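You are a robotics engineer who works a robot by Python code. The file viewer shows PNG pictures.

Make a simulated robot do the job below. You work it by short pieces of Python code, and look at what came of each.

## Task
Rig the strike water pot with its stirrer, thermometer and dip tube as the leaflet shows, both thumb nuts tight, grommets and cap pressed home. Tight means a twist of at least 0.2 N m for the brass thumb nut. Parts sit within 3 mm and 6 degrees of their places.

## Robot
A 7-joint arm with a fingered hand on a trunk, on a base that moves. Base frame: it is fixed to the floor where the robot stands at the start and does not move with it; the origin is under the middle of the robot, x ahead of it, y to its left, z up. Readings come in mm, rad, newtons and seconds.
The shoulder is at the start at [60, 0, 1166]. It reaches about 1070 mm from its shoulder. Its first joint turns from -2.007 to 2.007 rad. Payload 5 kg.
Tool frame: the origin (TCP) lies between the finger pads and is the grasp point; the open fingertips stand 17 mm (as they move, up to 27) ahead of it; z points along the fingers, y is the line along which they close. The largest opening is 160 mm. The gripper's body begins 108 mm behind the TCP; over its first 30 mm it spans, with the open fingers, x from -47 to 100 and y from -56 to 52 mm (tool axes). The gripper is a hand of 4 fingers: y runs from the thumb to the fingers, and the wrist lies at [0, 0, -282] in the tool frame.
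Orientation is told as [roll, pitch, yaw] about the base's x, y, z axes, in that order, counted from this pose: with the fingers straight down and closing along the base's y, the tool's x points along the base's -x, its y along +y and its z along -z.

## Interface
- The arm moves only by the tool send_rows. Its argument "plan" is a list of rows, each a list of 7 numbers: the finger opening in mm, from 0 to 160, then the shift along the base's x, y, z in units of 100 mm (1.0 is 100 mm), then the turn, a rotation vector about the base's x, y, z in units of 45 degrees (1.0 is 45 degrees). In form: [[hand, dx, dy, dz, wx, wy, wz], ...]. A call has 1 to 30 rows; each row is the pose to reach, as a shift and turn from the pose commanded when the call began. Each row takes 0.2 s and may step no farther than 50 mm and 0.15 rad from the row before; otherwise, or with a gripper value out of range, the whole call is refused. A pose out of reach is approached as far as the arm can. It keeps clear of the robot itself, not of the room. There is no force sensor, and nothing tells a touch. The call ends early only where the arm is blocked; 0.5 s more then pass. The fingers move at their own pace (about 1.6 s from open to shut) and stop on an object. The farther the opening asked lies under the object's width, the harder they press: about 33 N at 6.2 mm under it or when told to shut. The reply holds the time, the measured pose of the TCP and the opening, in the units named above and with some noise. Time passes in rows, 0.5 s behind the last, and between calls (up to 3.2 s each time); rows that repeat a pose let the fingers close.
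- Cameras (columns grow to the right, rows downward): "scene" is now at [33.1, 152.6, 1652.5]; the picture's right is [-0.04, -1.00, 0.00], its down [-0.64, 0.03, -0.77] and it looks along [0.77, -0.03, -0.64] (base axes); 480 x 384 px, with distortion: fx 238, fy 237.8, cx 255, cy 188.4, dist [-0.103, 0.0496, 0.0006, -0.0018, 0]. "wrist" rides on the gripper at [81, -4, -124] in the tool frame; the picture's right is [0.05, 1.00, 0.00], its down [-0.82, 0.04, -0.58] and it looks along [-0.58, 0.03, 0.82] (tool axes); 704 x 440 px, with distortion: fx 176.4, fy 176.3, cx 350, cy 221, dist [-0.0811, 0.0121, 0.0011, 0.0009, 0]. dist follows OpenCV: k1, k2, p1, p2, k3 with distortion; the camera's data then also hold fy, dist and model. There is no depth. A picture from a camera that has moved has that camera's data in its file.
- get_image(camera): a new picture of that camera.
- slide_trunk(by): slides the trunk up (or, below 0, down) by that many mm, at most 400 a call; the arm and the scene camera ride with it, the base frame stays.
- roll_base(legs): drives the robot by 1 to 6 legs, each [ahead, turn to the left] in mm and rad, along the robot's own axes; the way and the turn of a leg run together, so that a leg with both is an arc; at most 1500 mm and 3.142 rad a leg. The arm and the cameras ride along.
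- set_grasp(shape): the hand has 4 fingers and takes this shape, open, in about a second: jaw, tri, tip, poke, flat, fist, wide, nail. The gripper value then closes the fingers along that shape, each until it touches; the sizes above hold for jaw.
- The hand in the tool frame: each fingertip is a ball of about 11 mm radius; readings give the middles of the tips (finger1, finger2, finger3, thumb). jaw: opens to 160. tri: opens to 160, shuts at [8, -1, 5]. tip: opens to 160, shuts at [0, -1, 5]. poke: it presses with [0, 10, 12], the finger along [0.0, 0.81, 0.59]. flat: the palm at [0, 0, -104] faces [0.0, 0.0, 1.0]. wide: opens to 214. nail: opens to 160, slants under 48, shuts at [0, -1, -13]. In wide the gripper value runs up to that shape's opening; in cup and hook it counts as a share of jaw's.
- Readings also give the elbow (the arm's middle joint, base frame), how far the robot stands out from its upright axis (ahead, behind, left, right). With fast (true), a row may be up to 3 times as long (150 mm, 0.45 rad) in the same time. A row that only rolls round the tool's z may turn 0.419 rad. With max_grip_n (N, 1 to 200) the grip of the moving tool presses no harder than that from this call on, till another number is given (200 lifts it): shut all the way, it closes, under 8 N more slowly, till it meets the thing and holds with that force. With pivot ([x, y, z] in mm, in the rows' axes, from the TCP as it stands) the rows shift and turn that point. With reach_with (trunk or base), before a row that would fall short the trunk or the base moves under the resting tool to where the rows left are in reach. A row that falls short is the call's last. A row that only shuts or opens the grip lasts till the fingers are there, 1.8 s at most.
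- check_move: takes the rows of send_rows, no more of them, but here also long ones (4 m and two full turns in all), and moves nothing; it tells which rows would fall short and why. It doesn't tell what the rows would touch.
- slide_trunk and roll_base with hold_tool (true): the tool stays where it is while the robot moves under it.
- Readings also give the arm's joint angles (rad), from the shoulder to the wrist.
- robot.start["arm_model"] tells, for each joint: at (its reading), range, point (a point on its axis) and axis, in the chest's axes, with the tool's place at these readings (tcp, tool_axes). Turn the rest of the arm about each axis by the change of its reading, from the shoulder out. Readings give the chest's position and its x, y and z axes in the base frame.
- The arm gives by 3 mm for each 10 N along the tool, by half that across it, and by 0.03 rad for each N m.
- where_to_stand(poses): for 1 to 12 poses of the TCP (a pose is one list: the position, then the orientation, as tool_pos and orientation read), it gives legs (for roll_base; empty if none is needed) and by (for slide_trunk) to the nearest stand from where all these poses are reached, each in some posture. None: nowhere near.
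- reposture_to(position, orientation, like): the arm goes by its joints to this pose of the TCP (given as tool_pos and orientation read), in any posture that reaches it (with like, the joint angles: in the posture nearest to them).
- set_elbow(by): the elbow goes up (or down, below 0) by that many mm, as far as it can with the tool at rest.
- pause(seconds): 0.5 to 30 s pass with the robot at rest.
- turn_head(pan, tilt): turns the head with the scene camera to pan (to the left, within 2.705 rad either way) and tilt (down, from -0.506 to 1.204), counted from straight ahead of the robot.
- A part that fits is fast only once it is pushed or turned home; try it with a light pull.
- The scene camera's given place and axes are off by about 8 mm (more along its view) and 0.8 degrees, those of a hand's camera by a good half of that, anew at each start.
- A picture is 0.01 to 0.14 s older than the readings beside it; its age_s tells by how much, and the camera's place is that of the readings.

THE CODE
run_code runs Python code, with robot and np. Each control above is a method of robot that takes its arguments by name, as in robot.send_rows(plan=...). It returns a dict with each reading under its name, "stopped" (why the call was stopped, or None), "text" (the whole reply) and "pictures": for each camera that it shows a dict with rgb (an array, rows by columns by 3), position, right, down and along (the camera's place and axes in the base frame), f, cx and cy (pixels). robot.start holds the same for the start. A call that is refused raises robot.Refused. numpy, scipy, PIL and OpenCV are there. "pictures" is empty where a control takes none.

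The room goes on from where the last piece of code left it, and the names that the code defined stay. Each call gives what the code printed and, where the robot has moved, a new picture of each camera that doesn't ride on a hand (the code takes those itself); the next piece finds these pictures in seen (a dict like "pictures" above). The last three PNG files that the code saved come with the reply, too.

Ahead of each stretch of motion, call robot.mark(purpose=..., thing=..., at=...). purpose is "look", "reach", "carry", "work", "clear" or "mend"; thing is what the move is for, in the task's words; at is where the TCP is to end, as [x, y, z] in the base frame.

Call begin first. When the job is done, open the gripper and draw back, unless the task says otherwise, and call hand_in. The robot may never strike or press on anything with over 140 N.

Request:
begin()

```text
The code runs in /workdir/runs/start0.
clock: 0.0
tool_pos: [489.3, -333.0, 1063.6]
orientation: [-0.001, -0.002, 0.001]
width: 159.9
shape: jaw
fingertips: [[29.5, 90.2, 7.4], [-0.1, 90.6, 7.3], [-29.4, 90.2, 6.8], [-0.5, -92.1, 4.1]]
joint angles: [0.682, 0.391, 0.028, 1.709, -0.349, 1.225, -2.56]
elbow: [203.6, -116.8, 1508.9]
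trunk travel left (down, up): [-775.0, 215.0]
robot x, y, heading: [2.3, 2.1, 0.002]
stands out: [555.0, 302.0, 345.0, 441.0]
chest position: [0.4, -1.3, 1165.2]
chest axes: [[1.0, 0.0, 0.0], [0.0, 1.0, 0.0001], [0.0, -0.0001, 1.0]]
head pan, tilt: [-0.042, 0.696]
at 0 s; pictures: scene
```

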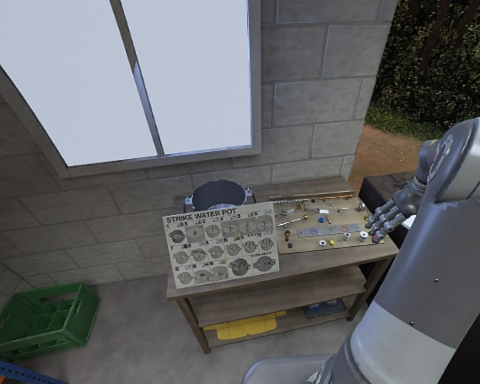

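```python
import numpy as np, cv2, os, json
from PIL import Image
print({k:(v if k not in('pictures',) else '...') for k,v in robot.start.items()})
def save(p,name,scale=1,crop=None):
    im=p['rgb'] if isinstance(p,dict) else p
    if crop: im=im[crop[1]:crop[3],crop[0]:crop[2]]
    if scale!=1: im=cv2.resize(im,None,fx=scale,fy=scale,interpolation=cv2.INTER_CUBIC)
    Image.fromarray(im).save(name)
s=robot.get_image(camera='scene'); w=robot.get_image(camera='wrist')
print(s.keys()); print({k:v for k,v in s['pictures']['scene'].items() if k!='rgb'}); print({k:v for k,v in w['pictures']['wrist'].items() if k!='rgb'})
save(s['pictures']['scene'],'s.png',5,(150,160,420,310))
save(w['pictures']['wrist'],'w.png',2)
```

```text
{'stopped': None, 'text': 'clock: 0.0\ntool_pos: [489.3, -333.0, 1063.6]\norientation: [-0.001, -0.002, 0.001]\nwidth: 159.9\nshape: jaw\nfingertips: [[29.5, 90.2, 7.4], [-0.1, 90.6, 7.3], [-29.4, 90.2, 6.8], [-0.5, -92.1, 4.1]]\njoint angles: [0.682, 0.391, 0.028, 1.709, -0.349, 1.225, -2.56]\nelbow: [203.6, -116.8, 1508.9]\ntrunk travel left (down, up): [-775.0, 215.0]\nrobot x, y, heading: [2.3, 2.1, 0.002]\nstands out: [555.0, 302.0, 345.0, 441.0]\nchest position: [0.4, -1.3, 1165.2]\nchest axes: [[1.0, 0.0, 0.0], [0.0, 1.0, 0.0001], [0.0, -0.0001, 1.0]]\nhead pan, tilt: [-0.042, 0.696]', 'clock': 0.0, 'tool_pos': [489.3, -333.0, 1063.6], 'orientation': [-0.001, -0.002, 0.001], 'width': 159.9, 'shape': 'jaw', 'fingertips': [[29.5, 90.2, 7.4], [-0.1, 90.6, 7.3], [-29.4, 90.2, 6.8], [-0.5, -92.1, 4.1]], 'joint angles': [0.682, 0.391, 0.028, 1.709, -0.349, 1.225, -2.56], 'elbow': [203.6, -116.8, 1508.9], 'trunk travel left (down, up)': [-775.0, 215.0], 'robot x, y, heading': [2.3, 2.1, 0.002], 'stands out': [555.0, 302.0, 345.0, 441.0], 'chest position':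 [0.4, -1.3, 1165.2], 'chest axes': [[1.0, 0.0, 0.0], [0.0, 1.0, 0.0001], [0.0, -0.0001, 1.0]], 'head pan, tilt': [-0.042, 0.696], 'pictures': '...', 'arm_model': {'at': [0.68312, 0.39043, 0.02827, 1.70868, -0.34907, 1.22522, -2.56005], 'range': [[-1.95477, 1.95477], [-0.31416, 2.70526], [-2.56563, 2.56563], [0.03491, 2.56563], [-2.86234, 2.86234], [-2.86234, 2.86234], [-3.00197, 3.00197]], 'point': [[60.0, 0.1, -99.9], [59.9, 0.1, 0.1], [94.2, -27.8, 107.4], [203.2, -115.0, 342.8], [305.2, -193.3, 313.6], [488.9, -333.2, 178.9], [489.0, -333.1, 108.9]], 'axis': [[0.0, -0.0001, -1.0], [0.6312, 0.7756, 0.0], [0.2951, -0.2401, 0.9248], [0.6106, 0.7919, 0.0108], [0.6874, -0.5232, -0.5038], [0.7241, 0.476, -0.4991], [0.0011, 0.0006, -1.0]], 'slides': [False, False, False, False, False, False, False], 'tcp': [489.3, -333.0, -102.8], 'tool_axes': [[-1.0, 0.0, -0.0011], [0.0, 1.0, 0.0006], [0.0011, 0.0006, -1.0]]}}
dict_keys(['stopped', 'text', 'taken', 'pictures'])
{'position': array([  33.1,  152.6, 1652.5]), 'right': array([-0.0416, -0.9991,  0.    ]), 'down': array([-0.641 ,  0.0267, -0.7671]), 'along': array([ 0.7664, -0.0319, -0.6415]), 'f': 238.0, 'cx': 255.0, 'cy': 188.4, 'fy': 237.8, 'dist': array([-0.103 ,  0.0496,  0.0006, -0.0018,  0.    ]), 'model': 'radial', 'age_s': 0.024}
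{'position': array([ 407.1, -338.7, 1185.5]), 'right': array([-5.180e-02,  9.987e-01, -3.000e-04]), 'down': array([0.8147, 0.0424, 0.5784]), 'along': array([ 0.5776,  0.0297, -0.8158]), 'f': 176.4, 'cx': 350.0, 'cy': 221.0, 'fy': 176.3, 'dist': array([-0.0811,  0.0121,  0.0011,  0.0009,  0.    ]), 'model': 'radial', 'age_s': 0.05}
at 0 s; pictures: s.png, w.png
```

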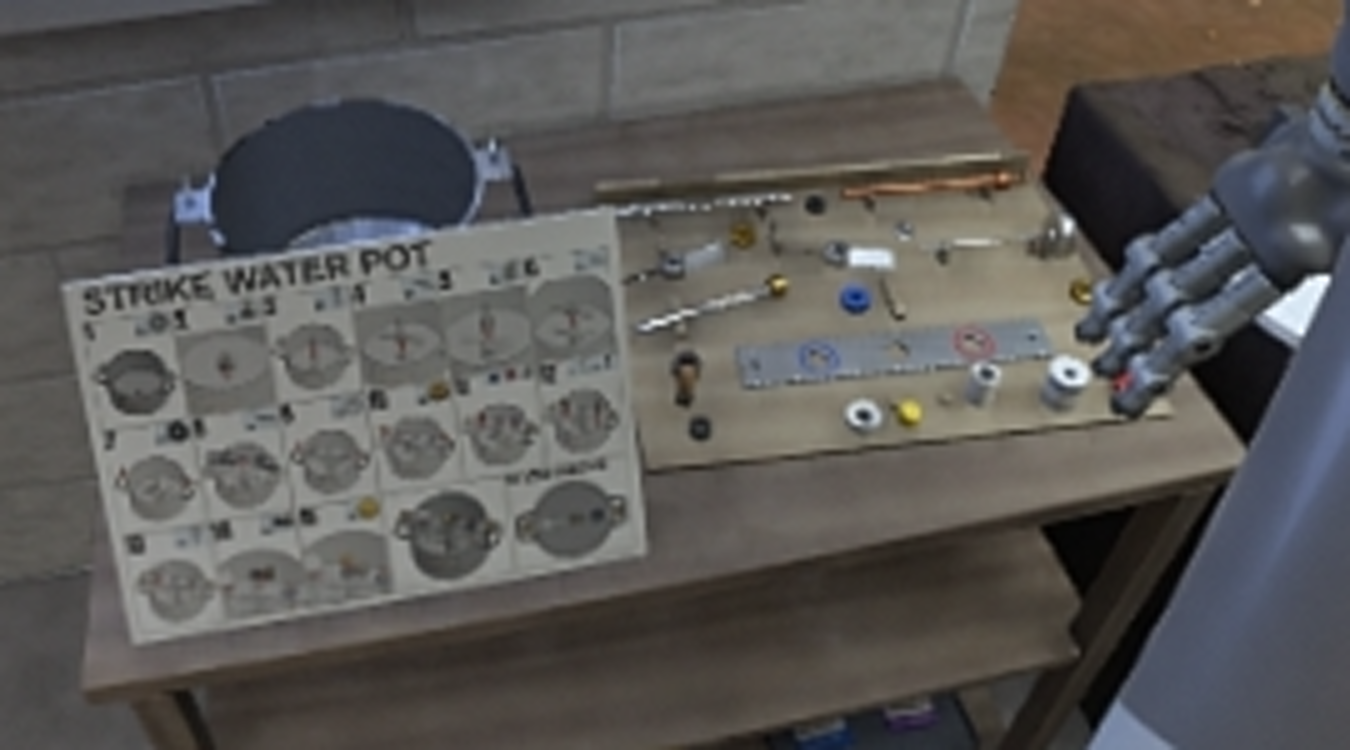

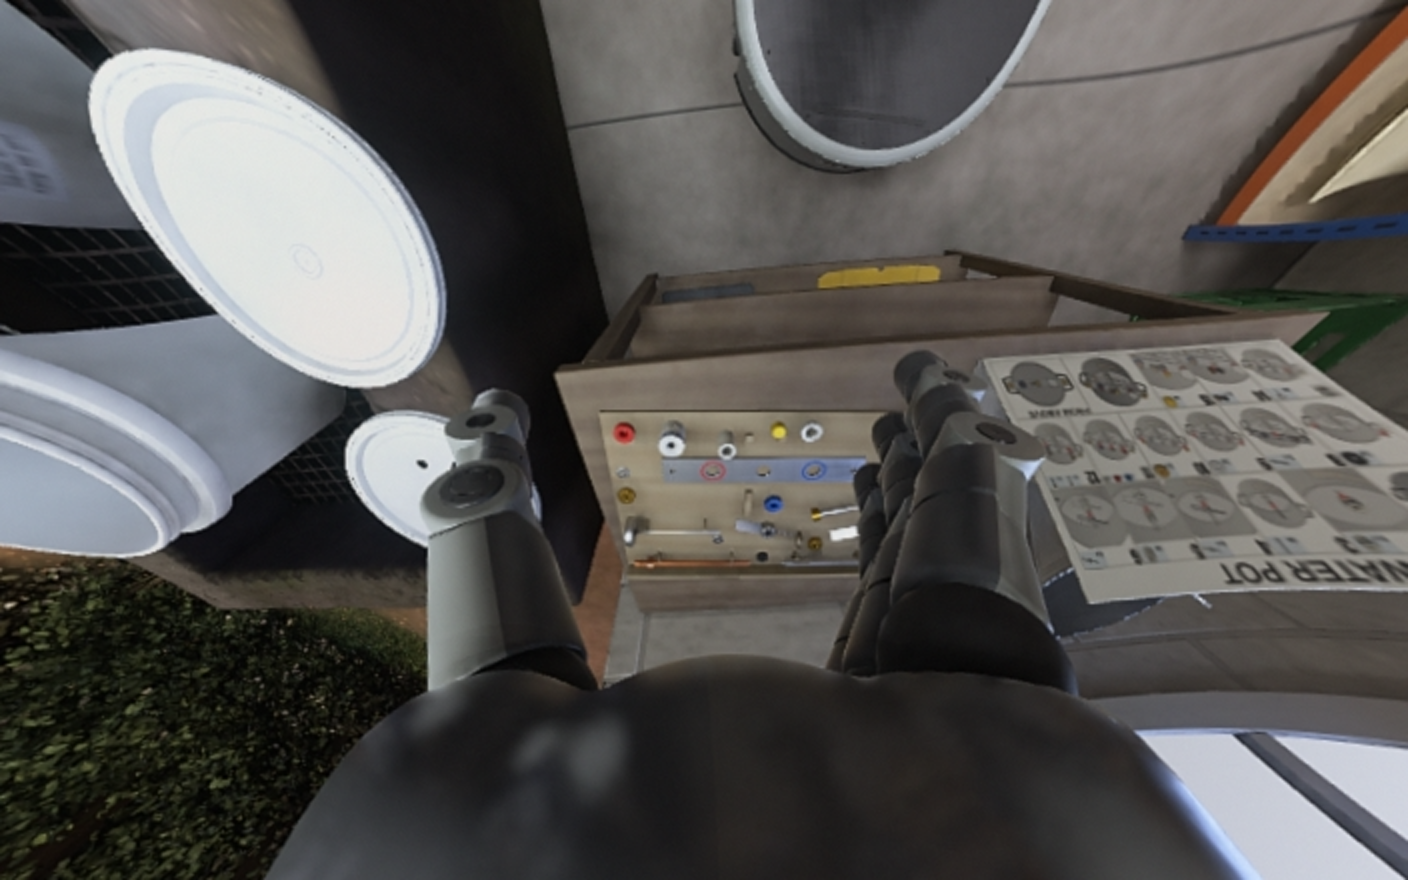

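```python
from scipy.spatial.transform import Rotation as Rot
np.set_printoptions(precision=2,suppress=True,linewidth=160)
def K(p): return np.array([[p['f'],0,p['cx']],[0,p['fy'],p['cy']],[0,0,1.]])
def Rc(p): return np.array([p['right'],p['down'],p['along']])
def ray(p,uv):
    n=cv2.undistortPointsIter(np.array(uv,float).reshape(-1,1,2),K(p),np.array(p['dist'],float),None,None,(cv2.TERM_CRITERIA_COUNT|cv2.TERM_CRITERIA_EPS,100,1e-9)).reshape(-1,2)
    d=np.c_[n,np.ones(len(n))]@Rc(p); d/=np.linalg.norm(d,axis=1)[:,None]
    return d[0] if np.ndim(uv)==1 else d
def proj(p,X):
    X=np.array(X,float); one=X.ndim==1
    c=(X.reshape(-1,3)-p['position'])@Rc(p).T
    x=c[:,0]/c[:,2]; y=c[:,1]/c[:,2]; k1,k2,p1,p2,k3=p['dist']; r2=x*x+y*y
    g=1+k1*r2+k2*r2*r2+k3*r2**3
    u=np.c_[p['f']*(x*g+2*p1*x*y+p2*(r2+2*x*x))+p['cx'],p['fy']*(y*g+p1*(r2+2*y*y)+2*p2*x*y)+p['cy']]
    return u[0] if one else u
def onz(p,uv,z):
    d=ray(p,uv); 
    if d.ndim==1: return p['position']+d*(z-p['position'][2])/d[2]
    return p['position']+d*((z-p['position'][2])/d[:,2])[:,None]
def tri(obs):
    A=np.zeros((3,3));b=np.zeros(3)
    for p,uv in obs:
        d=ray(p,uv);M=np.eye(3)-np.outer(d,d);A+=M;b+=M@p['position']
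    X=np.linalg.solve(A,b)
    return X,[np.round(proj(p,X)-np.array(uv),1) for p,uv in obs]
def shot(cam,n=6):
    ps=[robot.get_image(camera=cam)['pictures'][cam] for i in range(n)]
    p=dict(ps[-1]); p['rgb']=np.clip(np.mean([q['rgb'].astype(float) for q in ps],0),0,255).astype(np.uint8)
    for k in('position','right','down','along'): p[k]=np.mean([q[k] for q in ps],0)
    return p
S0=shot('scene',12);W0=shot('wrist',12)
sc=lambda x,y:(150+(x+.5)/5-.5,160+(y+.5)/5-.5)
wc=lambda x,y:((x+.5)/2-.5,(y+.5)/2-.5)
for n,a,b in [('yellow',(909,412),(779,431)),('white',(862,414),(812,431)),('blue',(855,296),(772,503)),('tablecorner',(1250,457),(556,372)),('leaf BR',(647,555),(975,360)),('leaf BL',(135,644),(1275,339)),('leaf TR',(615,208),(1090,603)),('redring',(972,342),(712,470)),('tableL',(83,692),(1330,311))]:
    print(n,tri([(S0,sc(*a)),(W0,wc(*b))]))
save(S0,'s.png',8,(155,195,290,295))
save(W0,'w.png',6,(290,190,470,300))
print(robot.get_image(camera='scene')['text'])
```

```text
yellow (array([ 667.66, -218.44,  789.89]), [array([0.2, 0.9]), array([0.1, 1.5])])
white (array([ 664.72, -173.94,  792.52]), [array([0.2, 1.2]), array([0.1, 1.9])])
blue (array([ 810.24, -203.83,  786.59]), [array([-0. ,  1.3]), array([-0.2,  2. ])])
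tablecorner (array([ 580.85, -491.95,  819.79]), [array([0.8, 0.8]), array([1.1, 1.7])])
leaf BR (array([555.5 ,  30.48, 764.47]), [array([0.1, 0.5]), array([0.1, 0.8])])
leaf BL (array([491.18, 440.56, 766.87]), [array([0. , 0.3]), array([0. , 0.4])])
leaf TR (array([ 697.22,   57.74, 1025.23]), [array([-0.1,  1. ]), array([0., 2.])])
redring (array([ 747.33, -304.27,  784.84]), [array([0.1, 1.3]), array([-0.1,  2. ])])
tableL (array([456.48, 475.47, 760.22]), [array([0. , 0.2]), array([-0. ,  0.3])])
taken
at 0 s; pictures: s.png, w.png
```

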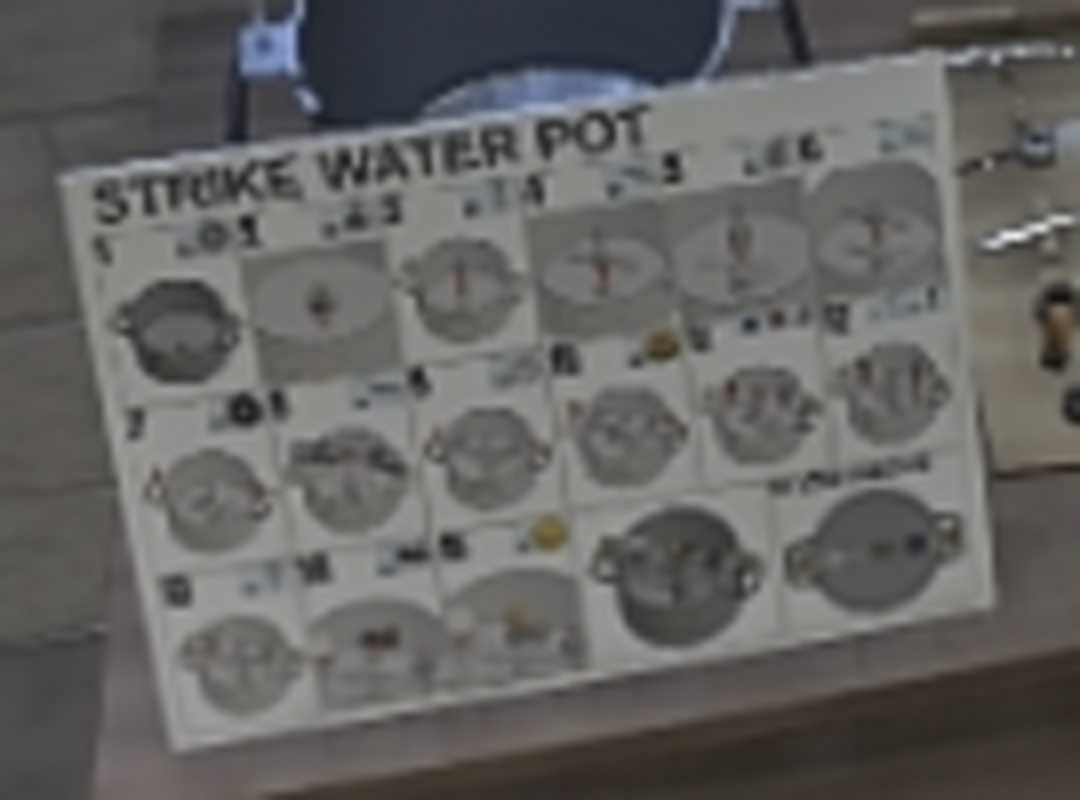

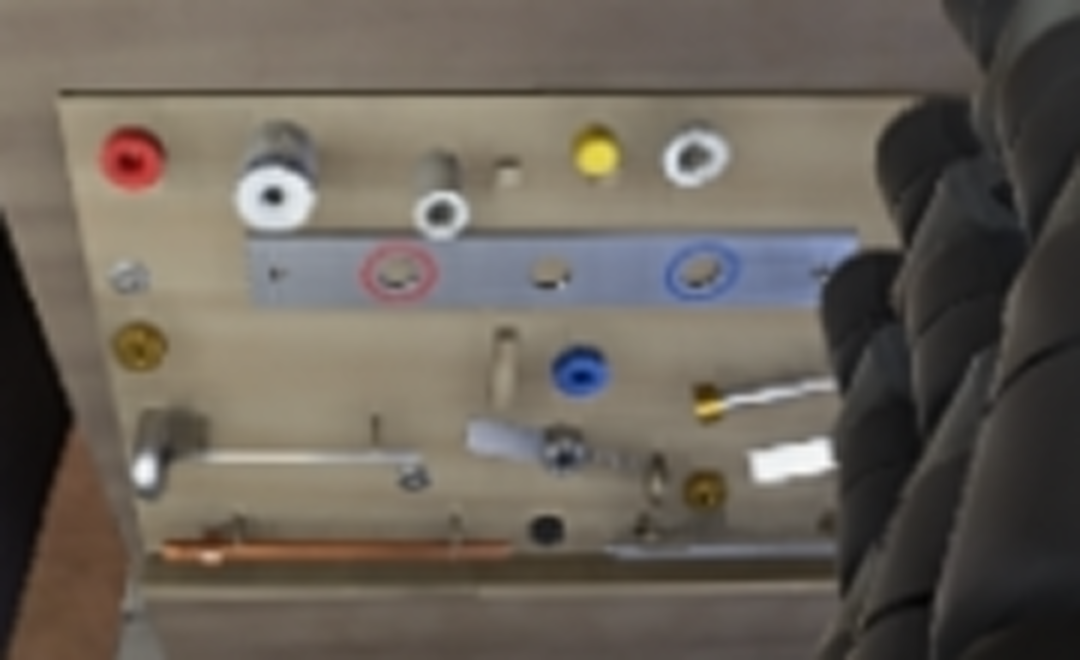

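```python
R0=np.diag([-1.,1,-1])
def R_of(o): return Rot.from_euler('xyz',o).as_matrix()@R0
def o_of(R): return Rot.from_matrix(R@R0).as_euler('xyz')
def rv(v): return Rot.from_rotvec(v).as_matrix()
def Rz(a): return rv([0,0,a])
class St: pass
st=St(); st.p=np.array(robot.start['tool_pos'],float); st.R=R_of([0,0,0]); st.g=160.; st.last=robot.start; st.log=[]
def rows_for(way,step=40,astep=0.13,ease=True,p0=None,Rs=None,g0=None):
    """way: list of (pos,R,grip); piecewise path with rounded timing"""
    p=st.p.copy() if p0 is None else p0; R=st.R.copy() if Rs is None else Rs; g=st.g if g0 is None else g0
    out=[]
    for wpt in way:
        q,Q,h=wpt[:3]; stp=wpt[3] if len(wpt)>3 else step
        q=p if q is None else np.array(q,float); Q=R if Q is None else Q; h=g if h is None else h
        w=Rot.from_matrix(Q@R.T).as_rotvec()
        n=max(1,int(np.ceil(max(np.linalg.norm(q-p)/stp,np.linalg.norm(w)/astep)-1e-9)))
        for i in range(1,n+1):
            t=i/n; out.append((p+(q-p)*t,rv(w*t)@R,h))
        p,R,g=q,Q,h
    return out
def to_plan(poses):
    return [[float(h)]+list(map(float,(q-st.p)/100))+list(map(float,Rot.from_matrix(Q@st.R.T).as_rotvec()/(np.pi/4))) for q,Q,h in poses]
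def show(r):
    print('t',r['clock'],'pos',r['tool_pos'],'ori',r['orientation'],'w',r['width'],'err',np.array(r['tool_pos'])-st.p,'stopped',r['stopped'],'q',r['joint angles'])
def send(poses,quiet=False,**kw):
    r=None
    while poses:
        ch,poses=poses[:30],poses[30:]
        r=robot.send_rows(plan=to_plan(ch),**kw)
        st.p,st.R,st.g=ch[-1][0].copy(),ch[-1][1].copy(),ch[-1][2]; st.last=r
        st.log.append((st.p.copy(),st.R.copy(),st.g,{k:v for k,v in r.items() if k!='pictures'}))
        if r['stopped']:
            print('STOPPED',r['text']); break
    if not quiet: show(r)
    return r
def go(way,step=40,astep=0.13,quiet=False,**kw): return send(rows_for(way,step,astep),quiet,**kw)
def chk(way):
    r=robot.check_move(plan=to_plan([(np.array(w[0],float),w[1],w[2]) for w in way])); print(r['text'])
BL=np.array([491,440,767.]);BR=np.array([555,30,765.]);TR=np.array([697,58,1025.])
lu=(BR-BL)/np.linalg.norm(BR-BL); lv=(TR-BR); lv-=lu*(lv@lu); lv/=np.linalg.norm(lv); ln=np.cross(lu,lv)
print(lu,lv,ln)
Rl=np.c_[-lv,np.cross(-ln,-lv),-ln]
print(o_of(Rl))
lp=lambda u,v,d: BL+lu*u+lv*v+ln*d
pA=lp(207,250,55); pB=lp(207,130,55)
print(pA,pB)
chk([(np.array([470,-50,1100.]),R_of([0,-0.6,0.1]),160),(pA,Rl,160),(pB,Rl,160)])
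```

```text
[ 0.15 -0.99 -0.  ] [0.48 0.07 0.87] [-0.86 -0.14  0.49]
[ 0.01 -1.06  0.15]
[ 595.7   245.64 1011.21] [537.98 237.14 906.34]
would fall short: row 2 (row 2: joint 4 at its end (1 is at the shoulder); short by 297.0 mm and 0.419 rad; another posture of the arm reaches the last pose; with reach_with the robot looks for a place from which the rows are in reach)
fingertips at the last pose, as now bent (base frame): [[516.0, 325.0, 877.0], [530.0, 327.0, 903.0], [545.0, 329.0, 929.0], [556.0, 147.0, 903.0]]
at 0 s; pictures: scene
```

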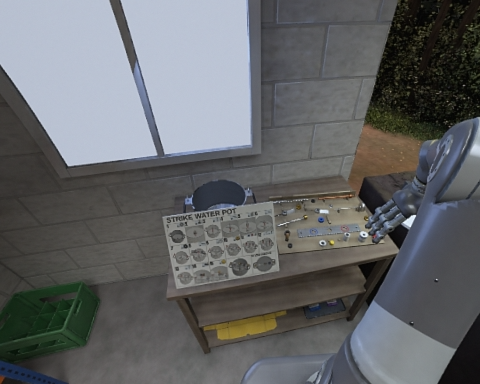

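```python
AM=robot.start['arm_model']; AQ=np.array(AM['at']); AP=np.array(AM['point']); AA=np.array(AM['axis']); AA/=np.linalg.norm(AA,axis=1)[:,None]; ARNG=np.array(AM['range'])
def fk(q,rd=None,full=False):
    rd=rd or st.last
    R=np.eye(3);t=np.zeros(3);pts=[];axs=[]
    for i in range(7):
        pts.append(R@AP[i]+t);axs.append(R@AA[i])
        Ri=rv(AA[i]*(q[i]-AQ[i])); t=R@(AP[i]-Ri@AP[i])+t; R=R@Ri
    C=np.array(rd['chest axes']).T; c=np.array(rd['chest position'])
    p=C@(R@np.array(AM['tcp'])+t)+c; Rt=C@R@np.array(AM['tool_axes']).T
    if full: return p,Rt,np.array(pts)@C.T+c,np.array(axs)@C.T
    return p,Rt
print(fk(robot.start['joint angles']))
def wrist_of(p,R): return np.array(p)-282*R[:,2]
way=[(np.array([560,-120,1130.]),R_of([0,-0.35,0.05]),160),(np.array([620,120,1110.]),R_of([0,-0.7,0.12]),160),(pA,Rl,160),(pB,Rl,160)]
for q,Q,h in rows_for(way,80,0.3): print(q,wrist_of(q,Q),np.linalg.norm(wrist_of(q,Q)-[60,0,1166]).round(),((q-BL)@ln).round(),((q-BL)@lv).round())
chk(way)
```

```text
(array([ 489.86, -333.83, 1061.94]), array([[-1., -0.,  0.],
       [-0.,  1.,  0.],
       [-0.,  0., -1.]]))
[ 512.87 -262.   1085.73] [ 480.06 -263.09 1365.82] 534.0 232.0 239.0
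[ 536.43 -191.   1107.87] [ 471.28 -193.71 1382.22] 503.0 213.0 275.0
[ 560. -120. 1130.] [ 463.42 -124.83 1394.9 ] 480.0 194.0 311.0
[ 575.  -60. 1125.] [ 455.84  -68.64 1380.44] 455.0 170.0 318.0
[ 590.    0. 1120.] [ 449.23  -12.75 1364.02] 437.0 146.0 325.0
[ 605.   60. 1115.] [ 443.78   42.87 1345.73] 426.0 123.0 332.0
[ 620.  120. 1110.] [ 439.64   98.25 1325.69] 423.0 99.0 339.0
[ 611.9   161.88 1077.07] [ 407.37  134.27 1269.24] 386.0 85.0 309.0
[ 603.8   203.76 1044.14] [ 378.16  170.48 1209.98] 364.0 70.0 280.0
[ 595.7   245.64 1011.21] [ 352.31  206.98 1148.3 ] 359.0 55.0 250.0
[566.84 241.39 958.78] [ 323.46  202.73 1095.86] 340.0 55.0 190.0
[537.98 237.14 906.34] [ 294.6   198.48 1043.43] 331.0 55.0 130.0
every row is in reach
fingertips at the last pose, as now bent (base frame): [[516.0, 325.0, 877.0], [530.0, 327.0, 903.0], [545.0, 329.0, 929.0], [556.0, 147.0, 903.0]]
at 0 s; pictures: scene
```

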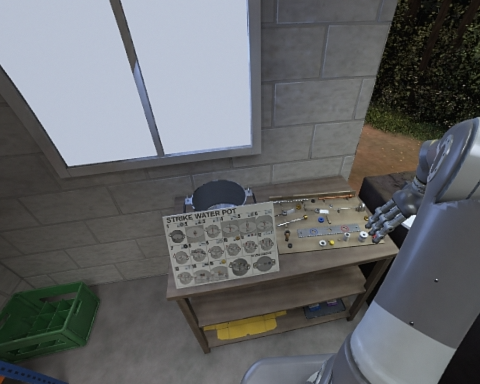

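```python
robot.mark(purpose='look',thing='leaflet',at=list(map(float,pA)))
go(way[:3])
W1=shot('wrist',10); S1=shot('scene',10)
def rect(p,O,U,V,u0,u1,v0,v1,s,interp=cv2.INTER_CUBIC):
    uu,vv=np.meshgrid(np.arange(u0,u1,1/s),np.arange(v1,v0,-1/s))
    X=O+uu[...,None]*U+vv[...,None]*V
    m=proj(p,X.reshape(-1,3)).reshape(uu.shape+(2,)).astype(np.float32)
    return cv2.remap(p['rgb'],m[...,0],m[...,1],interp)
save(np.ascontiguousarray(W1['rgb'][::-1,::-1]),'w.png',2)
save(rect(W1,BL,lu,lv,-20,440,80,310,3.5),'l.png')
```

```text
t 5.3 pos [595.7, 245.9, 1010.6] ori [0.02, -1.066, 0.134] w 159.9 err [ 0.    0.26 -0.61] stopped None q [-0.316, 0.435, 0.323, 2.391, -2.765, 0.986, 0.965]
at 5 s; pictures: scene, w.png, l.png
```

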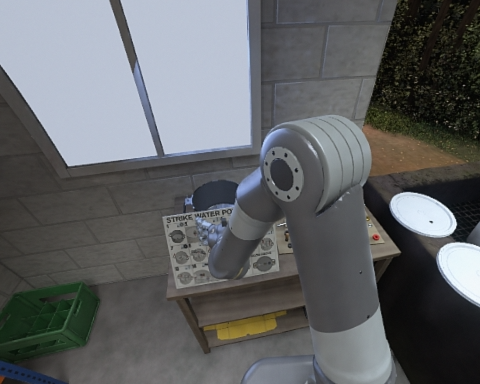

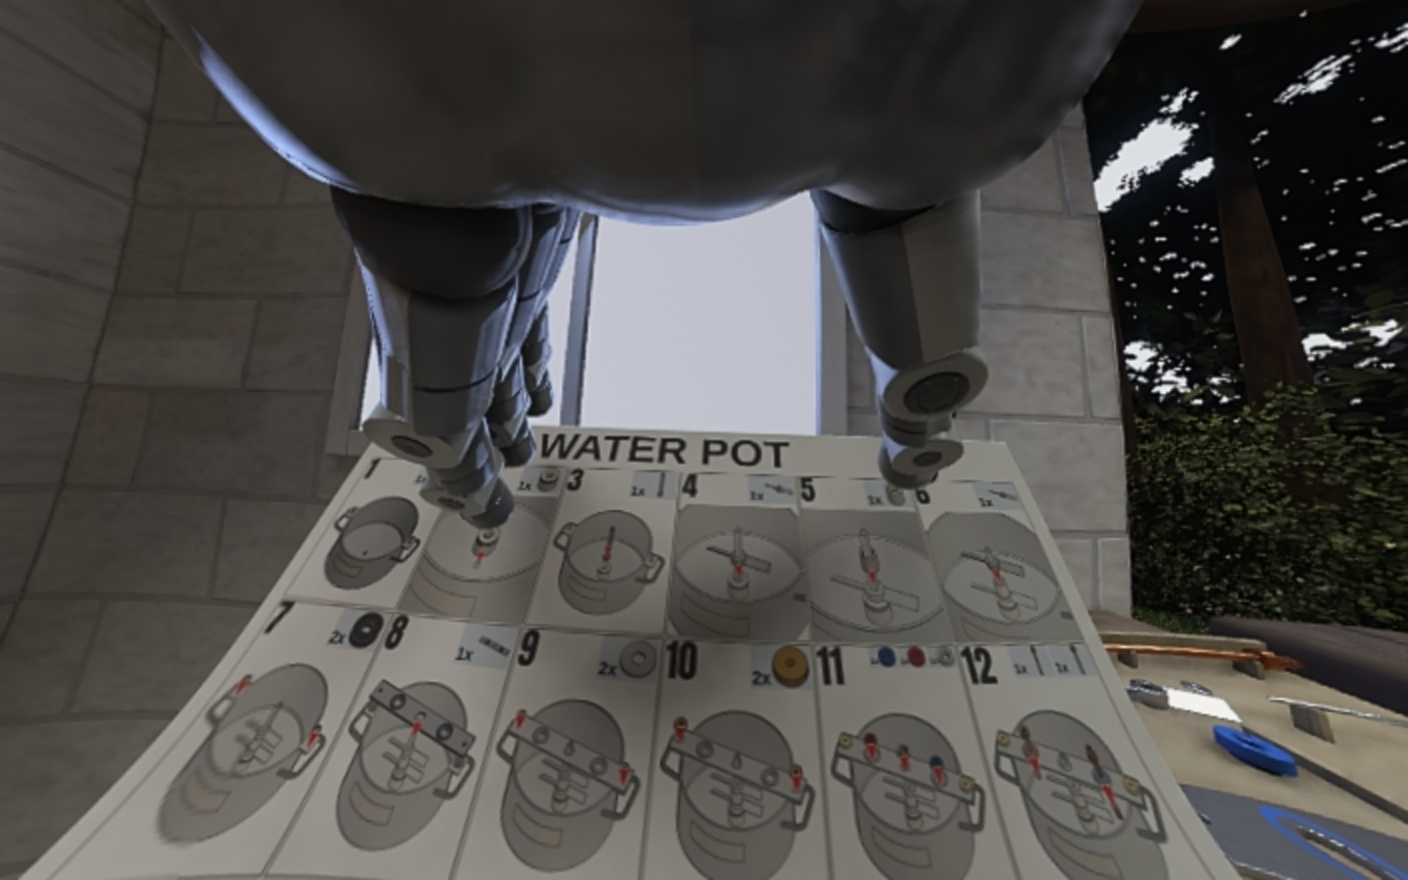

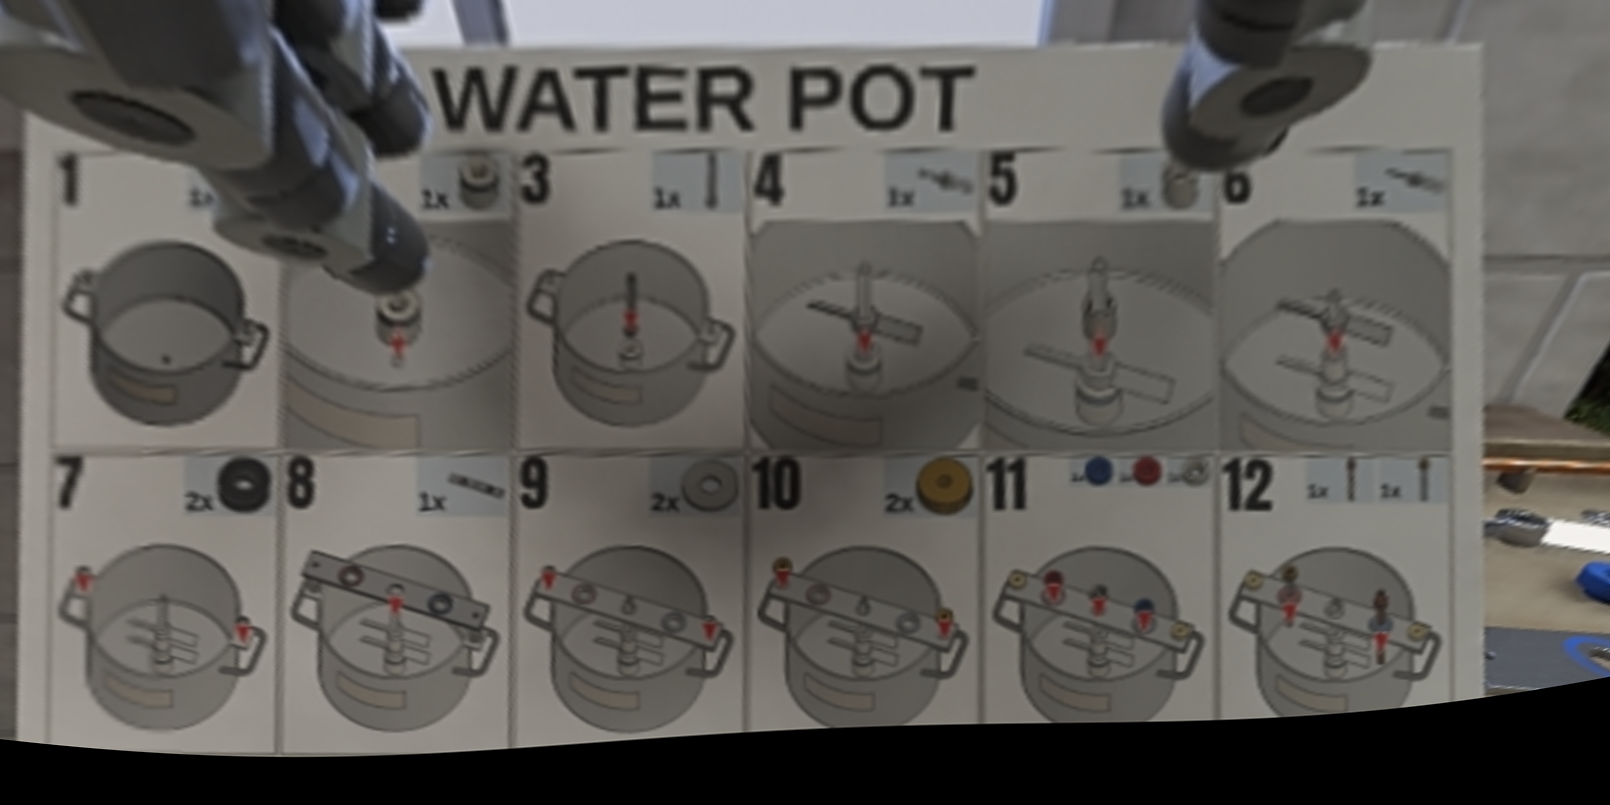

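```python
W1=shot('wrist',30)
def enh(im,g=1.0,sh=0.8,sig=4):
    f=im.astype(np.float32); b=cv2.GaussianBlur(f,(0,0),sig); f=f+sh*(f-b)
    lo,hi=np.percentile(f,0.3),np.percentile(f,99.7); return (np.clip((f-lo)/(hi-lo),0,1)**g*255).astype(np.uint8)
save(enh(rect(W1,BL,lu,lv,190,400,175,272,7.5,cv2.INTER_LANCZOS4)),'a.png')
save(enh(rect(W1,BL,lu,lv,190,400,95,185,7.5,cv2.INTER_LANCZOS4)),'b.png')
save(enh(rect(W1,BL,lu,lv,-10,200,95,272,6.5,cv2.INTER_LANCZOS4)),'c.png')
```

```text
at 5 s; pictures: a.png, b.png, c.png
```

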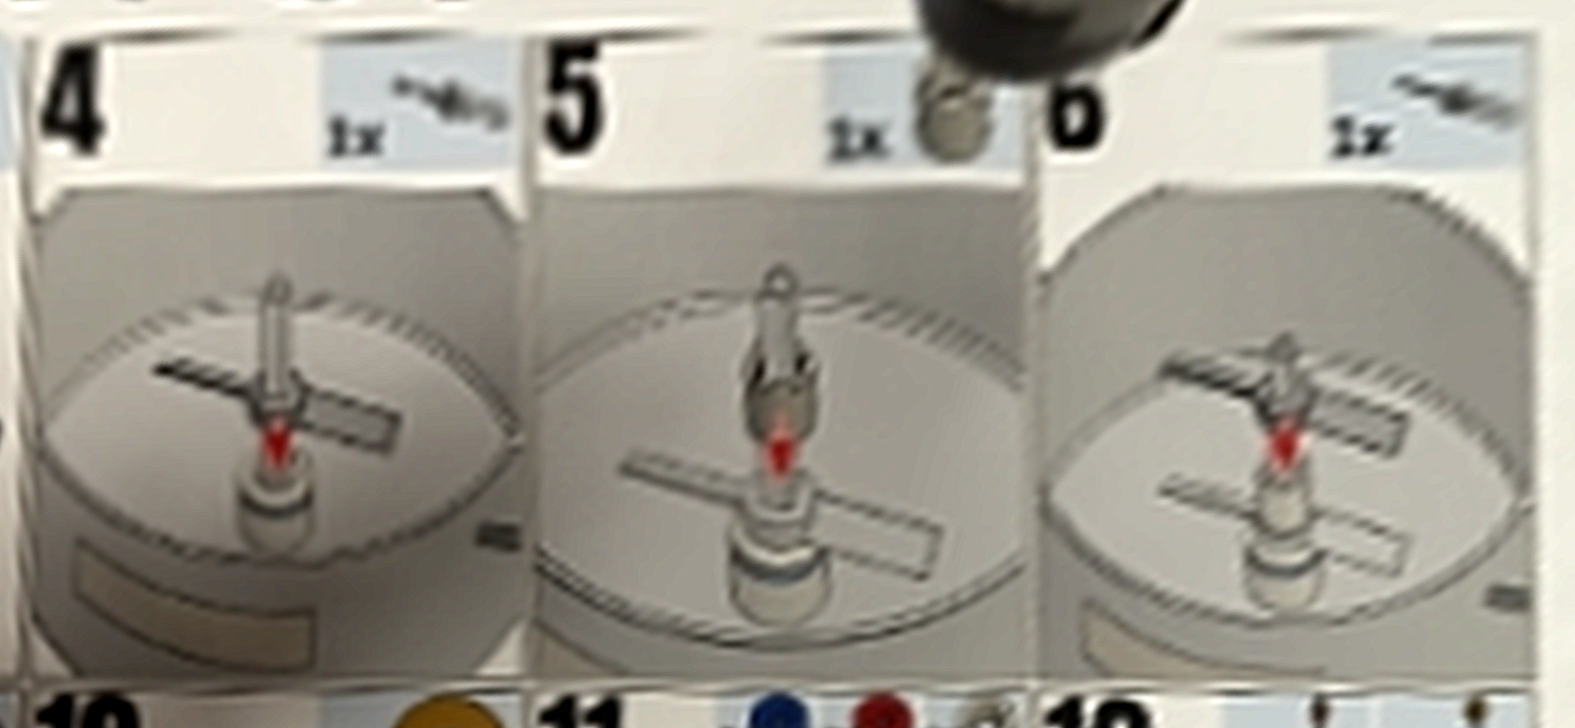

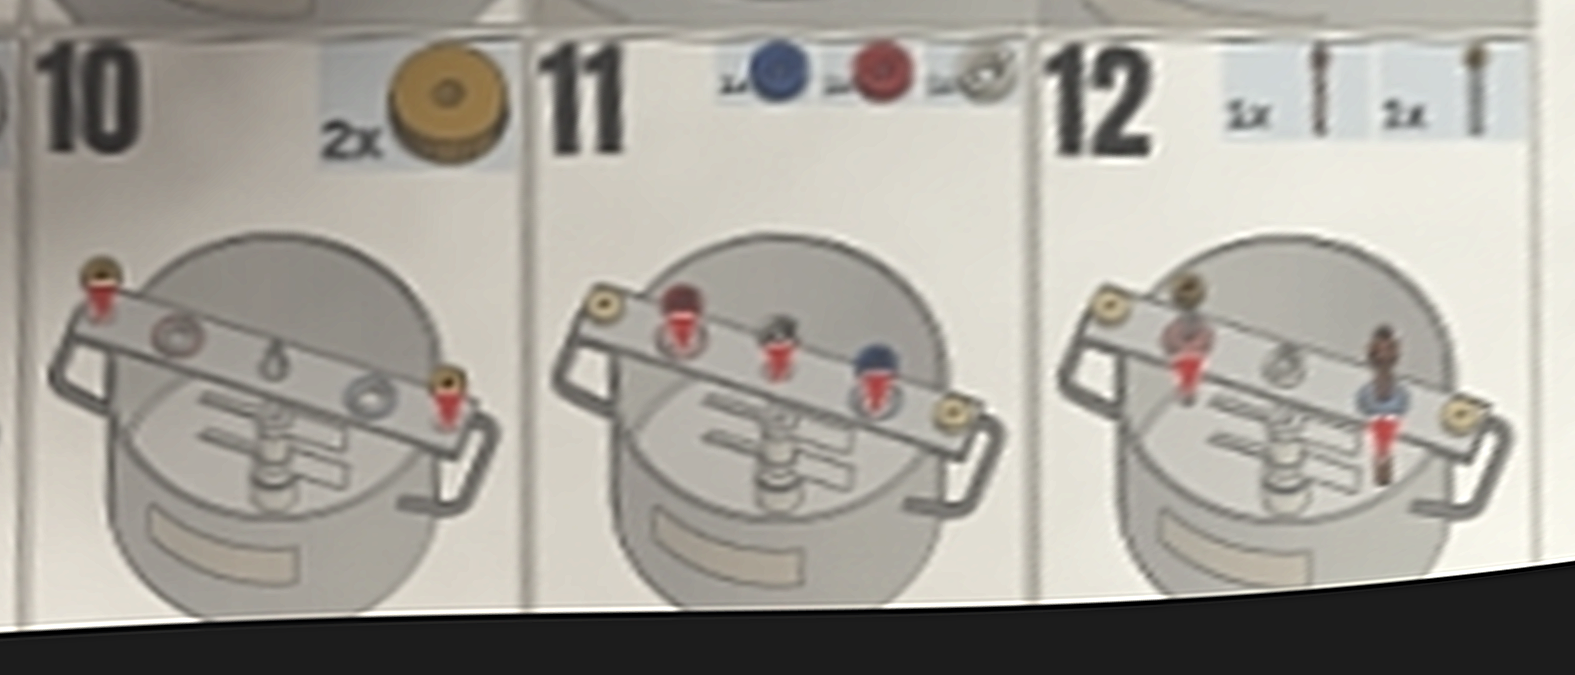

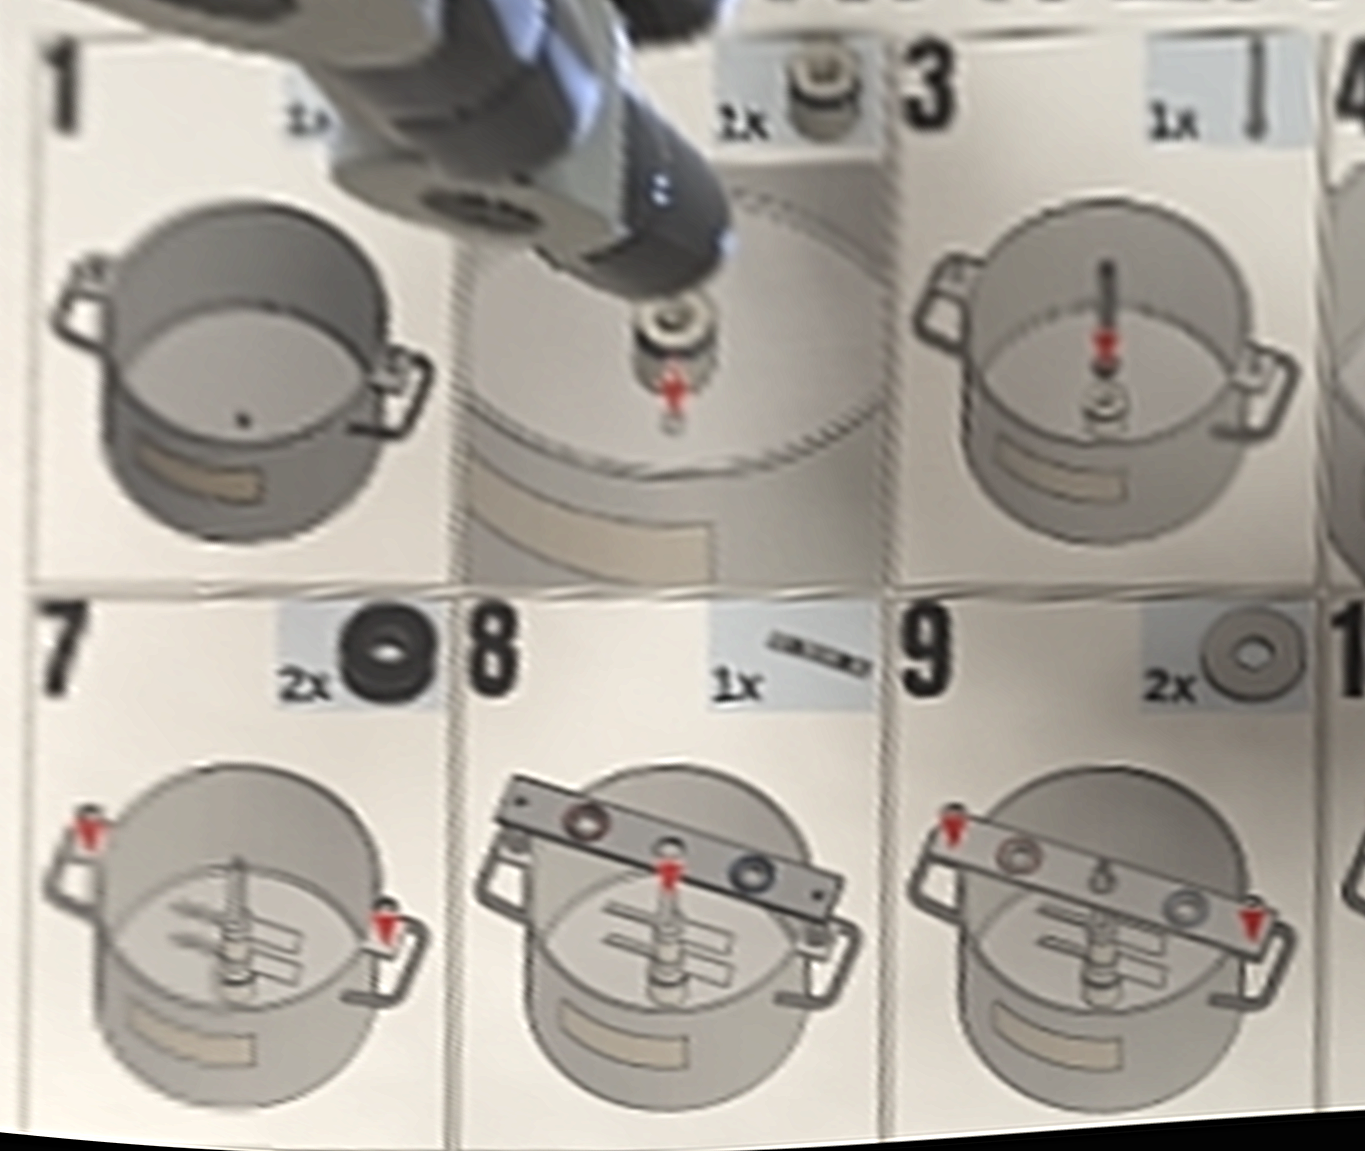

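```python
pB=lp(215,135,40)
robot.mark(purpose='look',thing='leaflet',at=list(map(float,pB)))
go([(pB,Rl,160)])
W2=shot('wrist',30)
save(enh(rect(W2,BL,lu,lv,-10,200,5,105,7.5,cv2.INTER_LANCZOS4)),'a.png')
save(enh(rect(W2,BL,lu,lv,190,400,5,105,7.5,cv2.INTER_LANCZOS4)),'b.png')
save(np.ascontiguousarray(W2['rgb'][::-1,::-1]),'w.png',2)
```

```text
t 6.2 pos [581.4, 240.9, 969.9] ori [-0.001, -1.062, 0.15] w 159.9 err [26.83  9.25 66.52] stopped None q [-0.403, 0.524, 0.239, 2.421, -2.859, 1.096, 1.03]
at 6 s; pictures: scene, a.png, b.png, w.png
```

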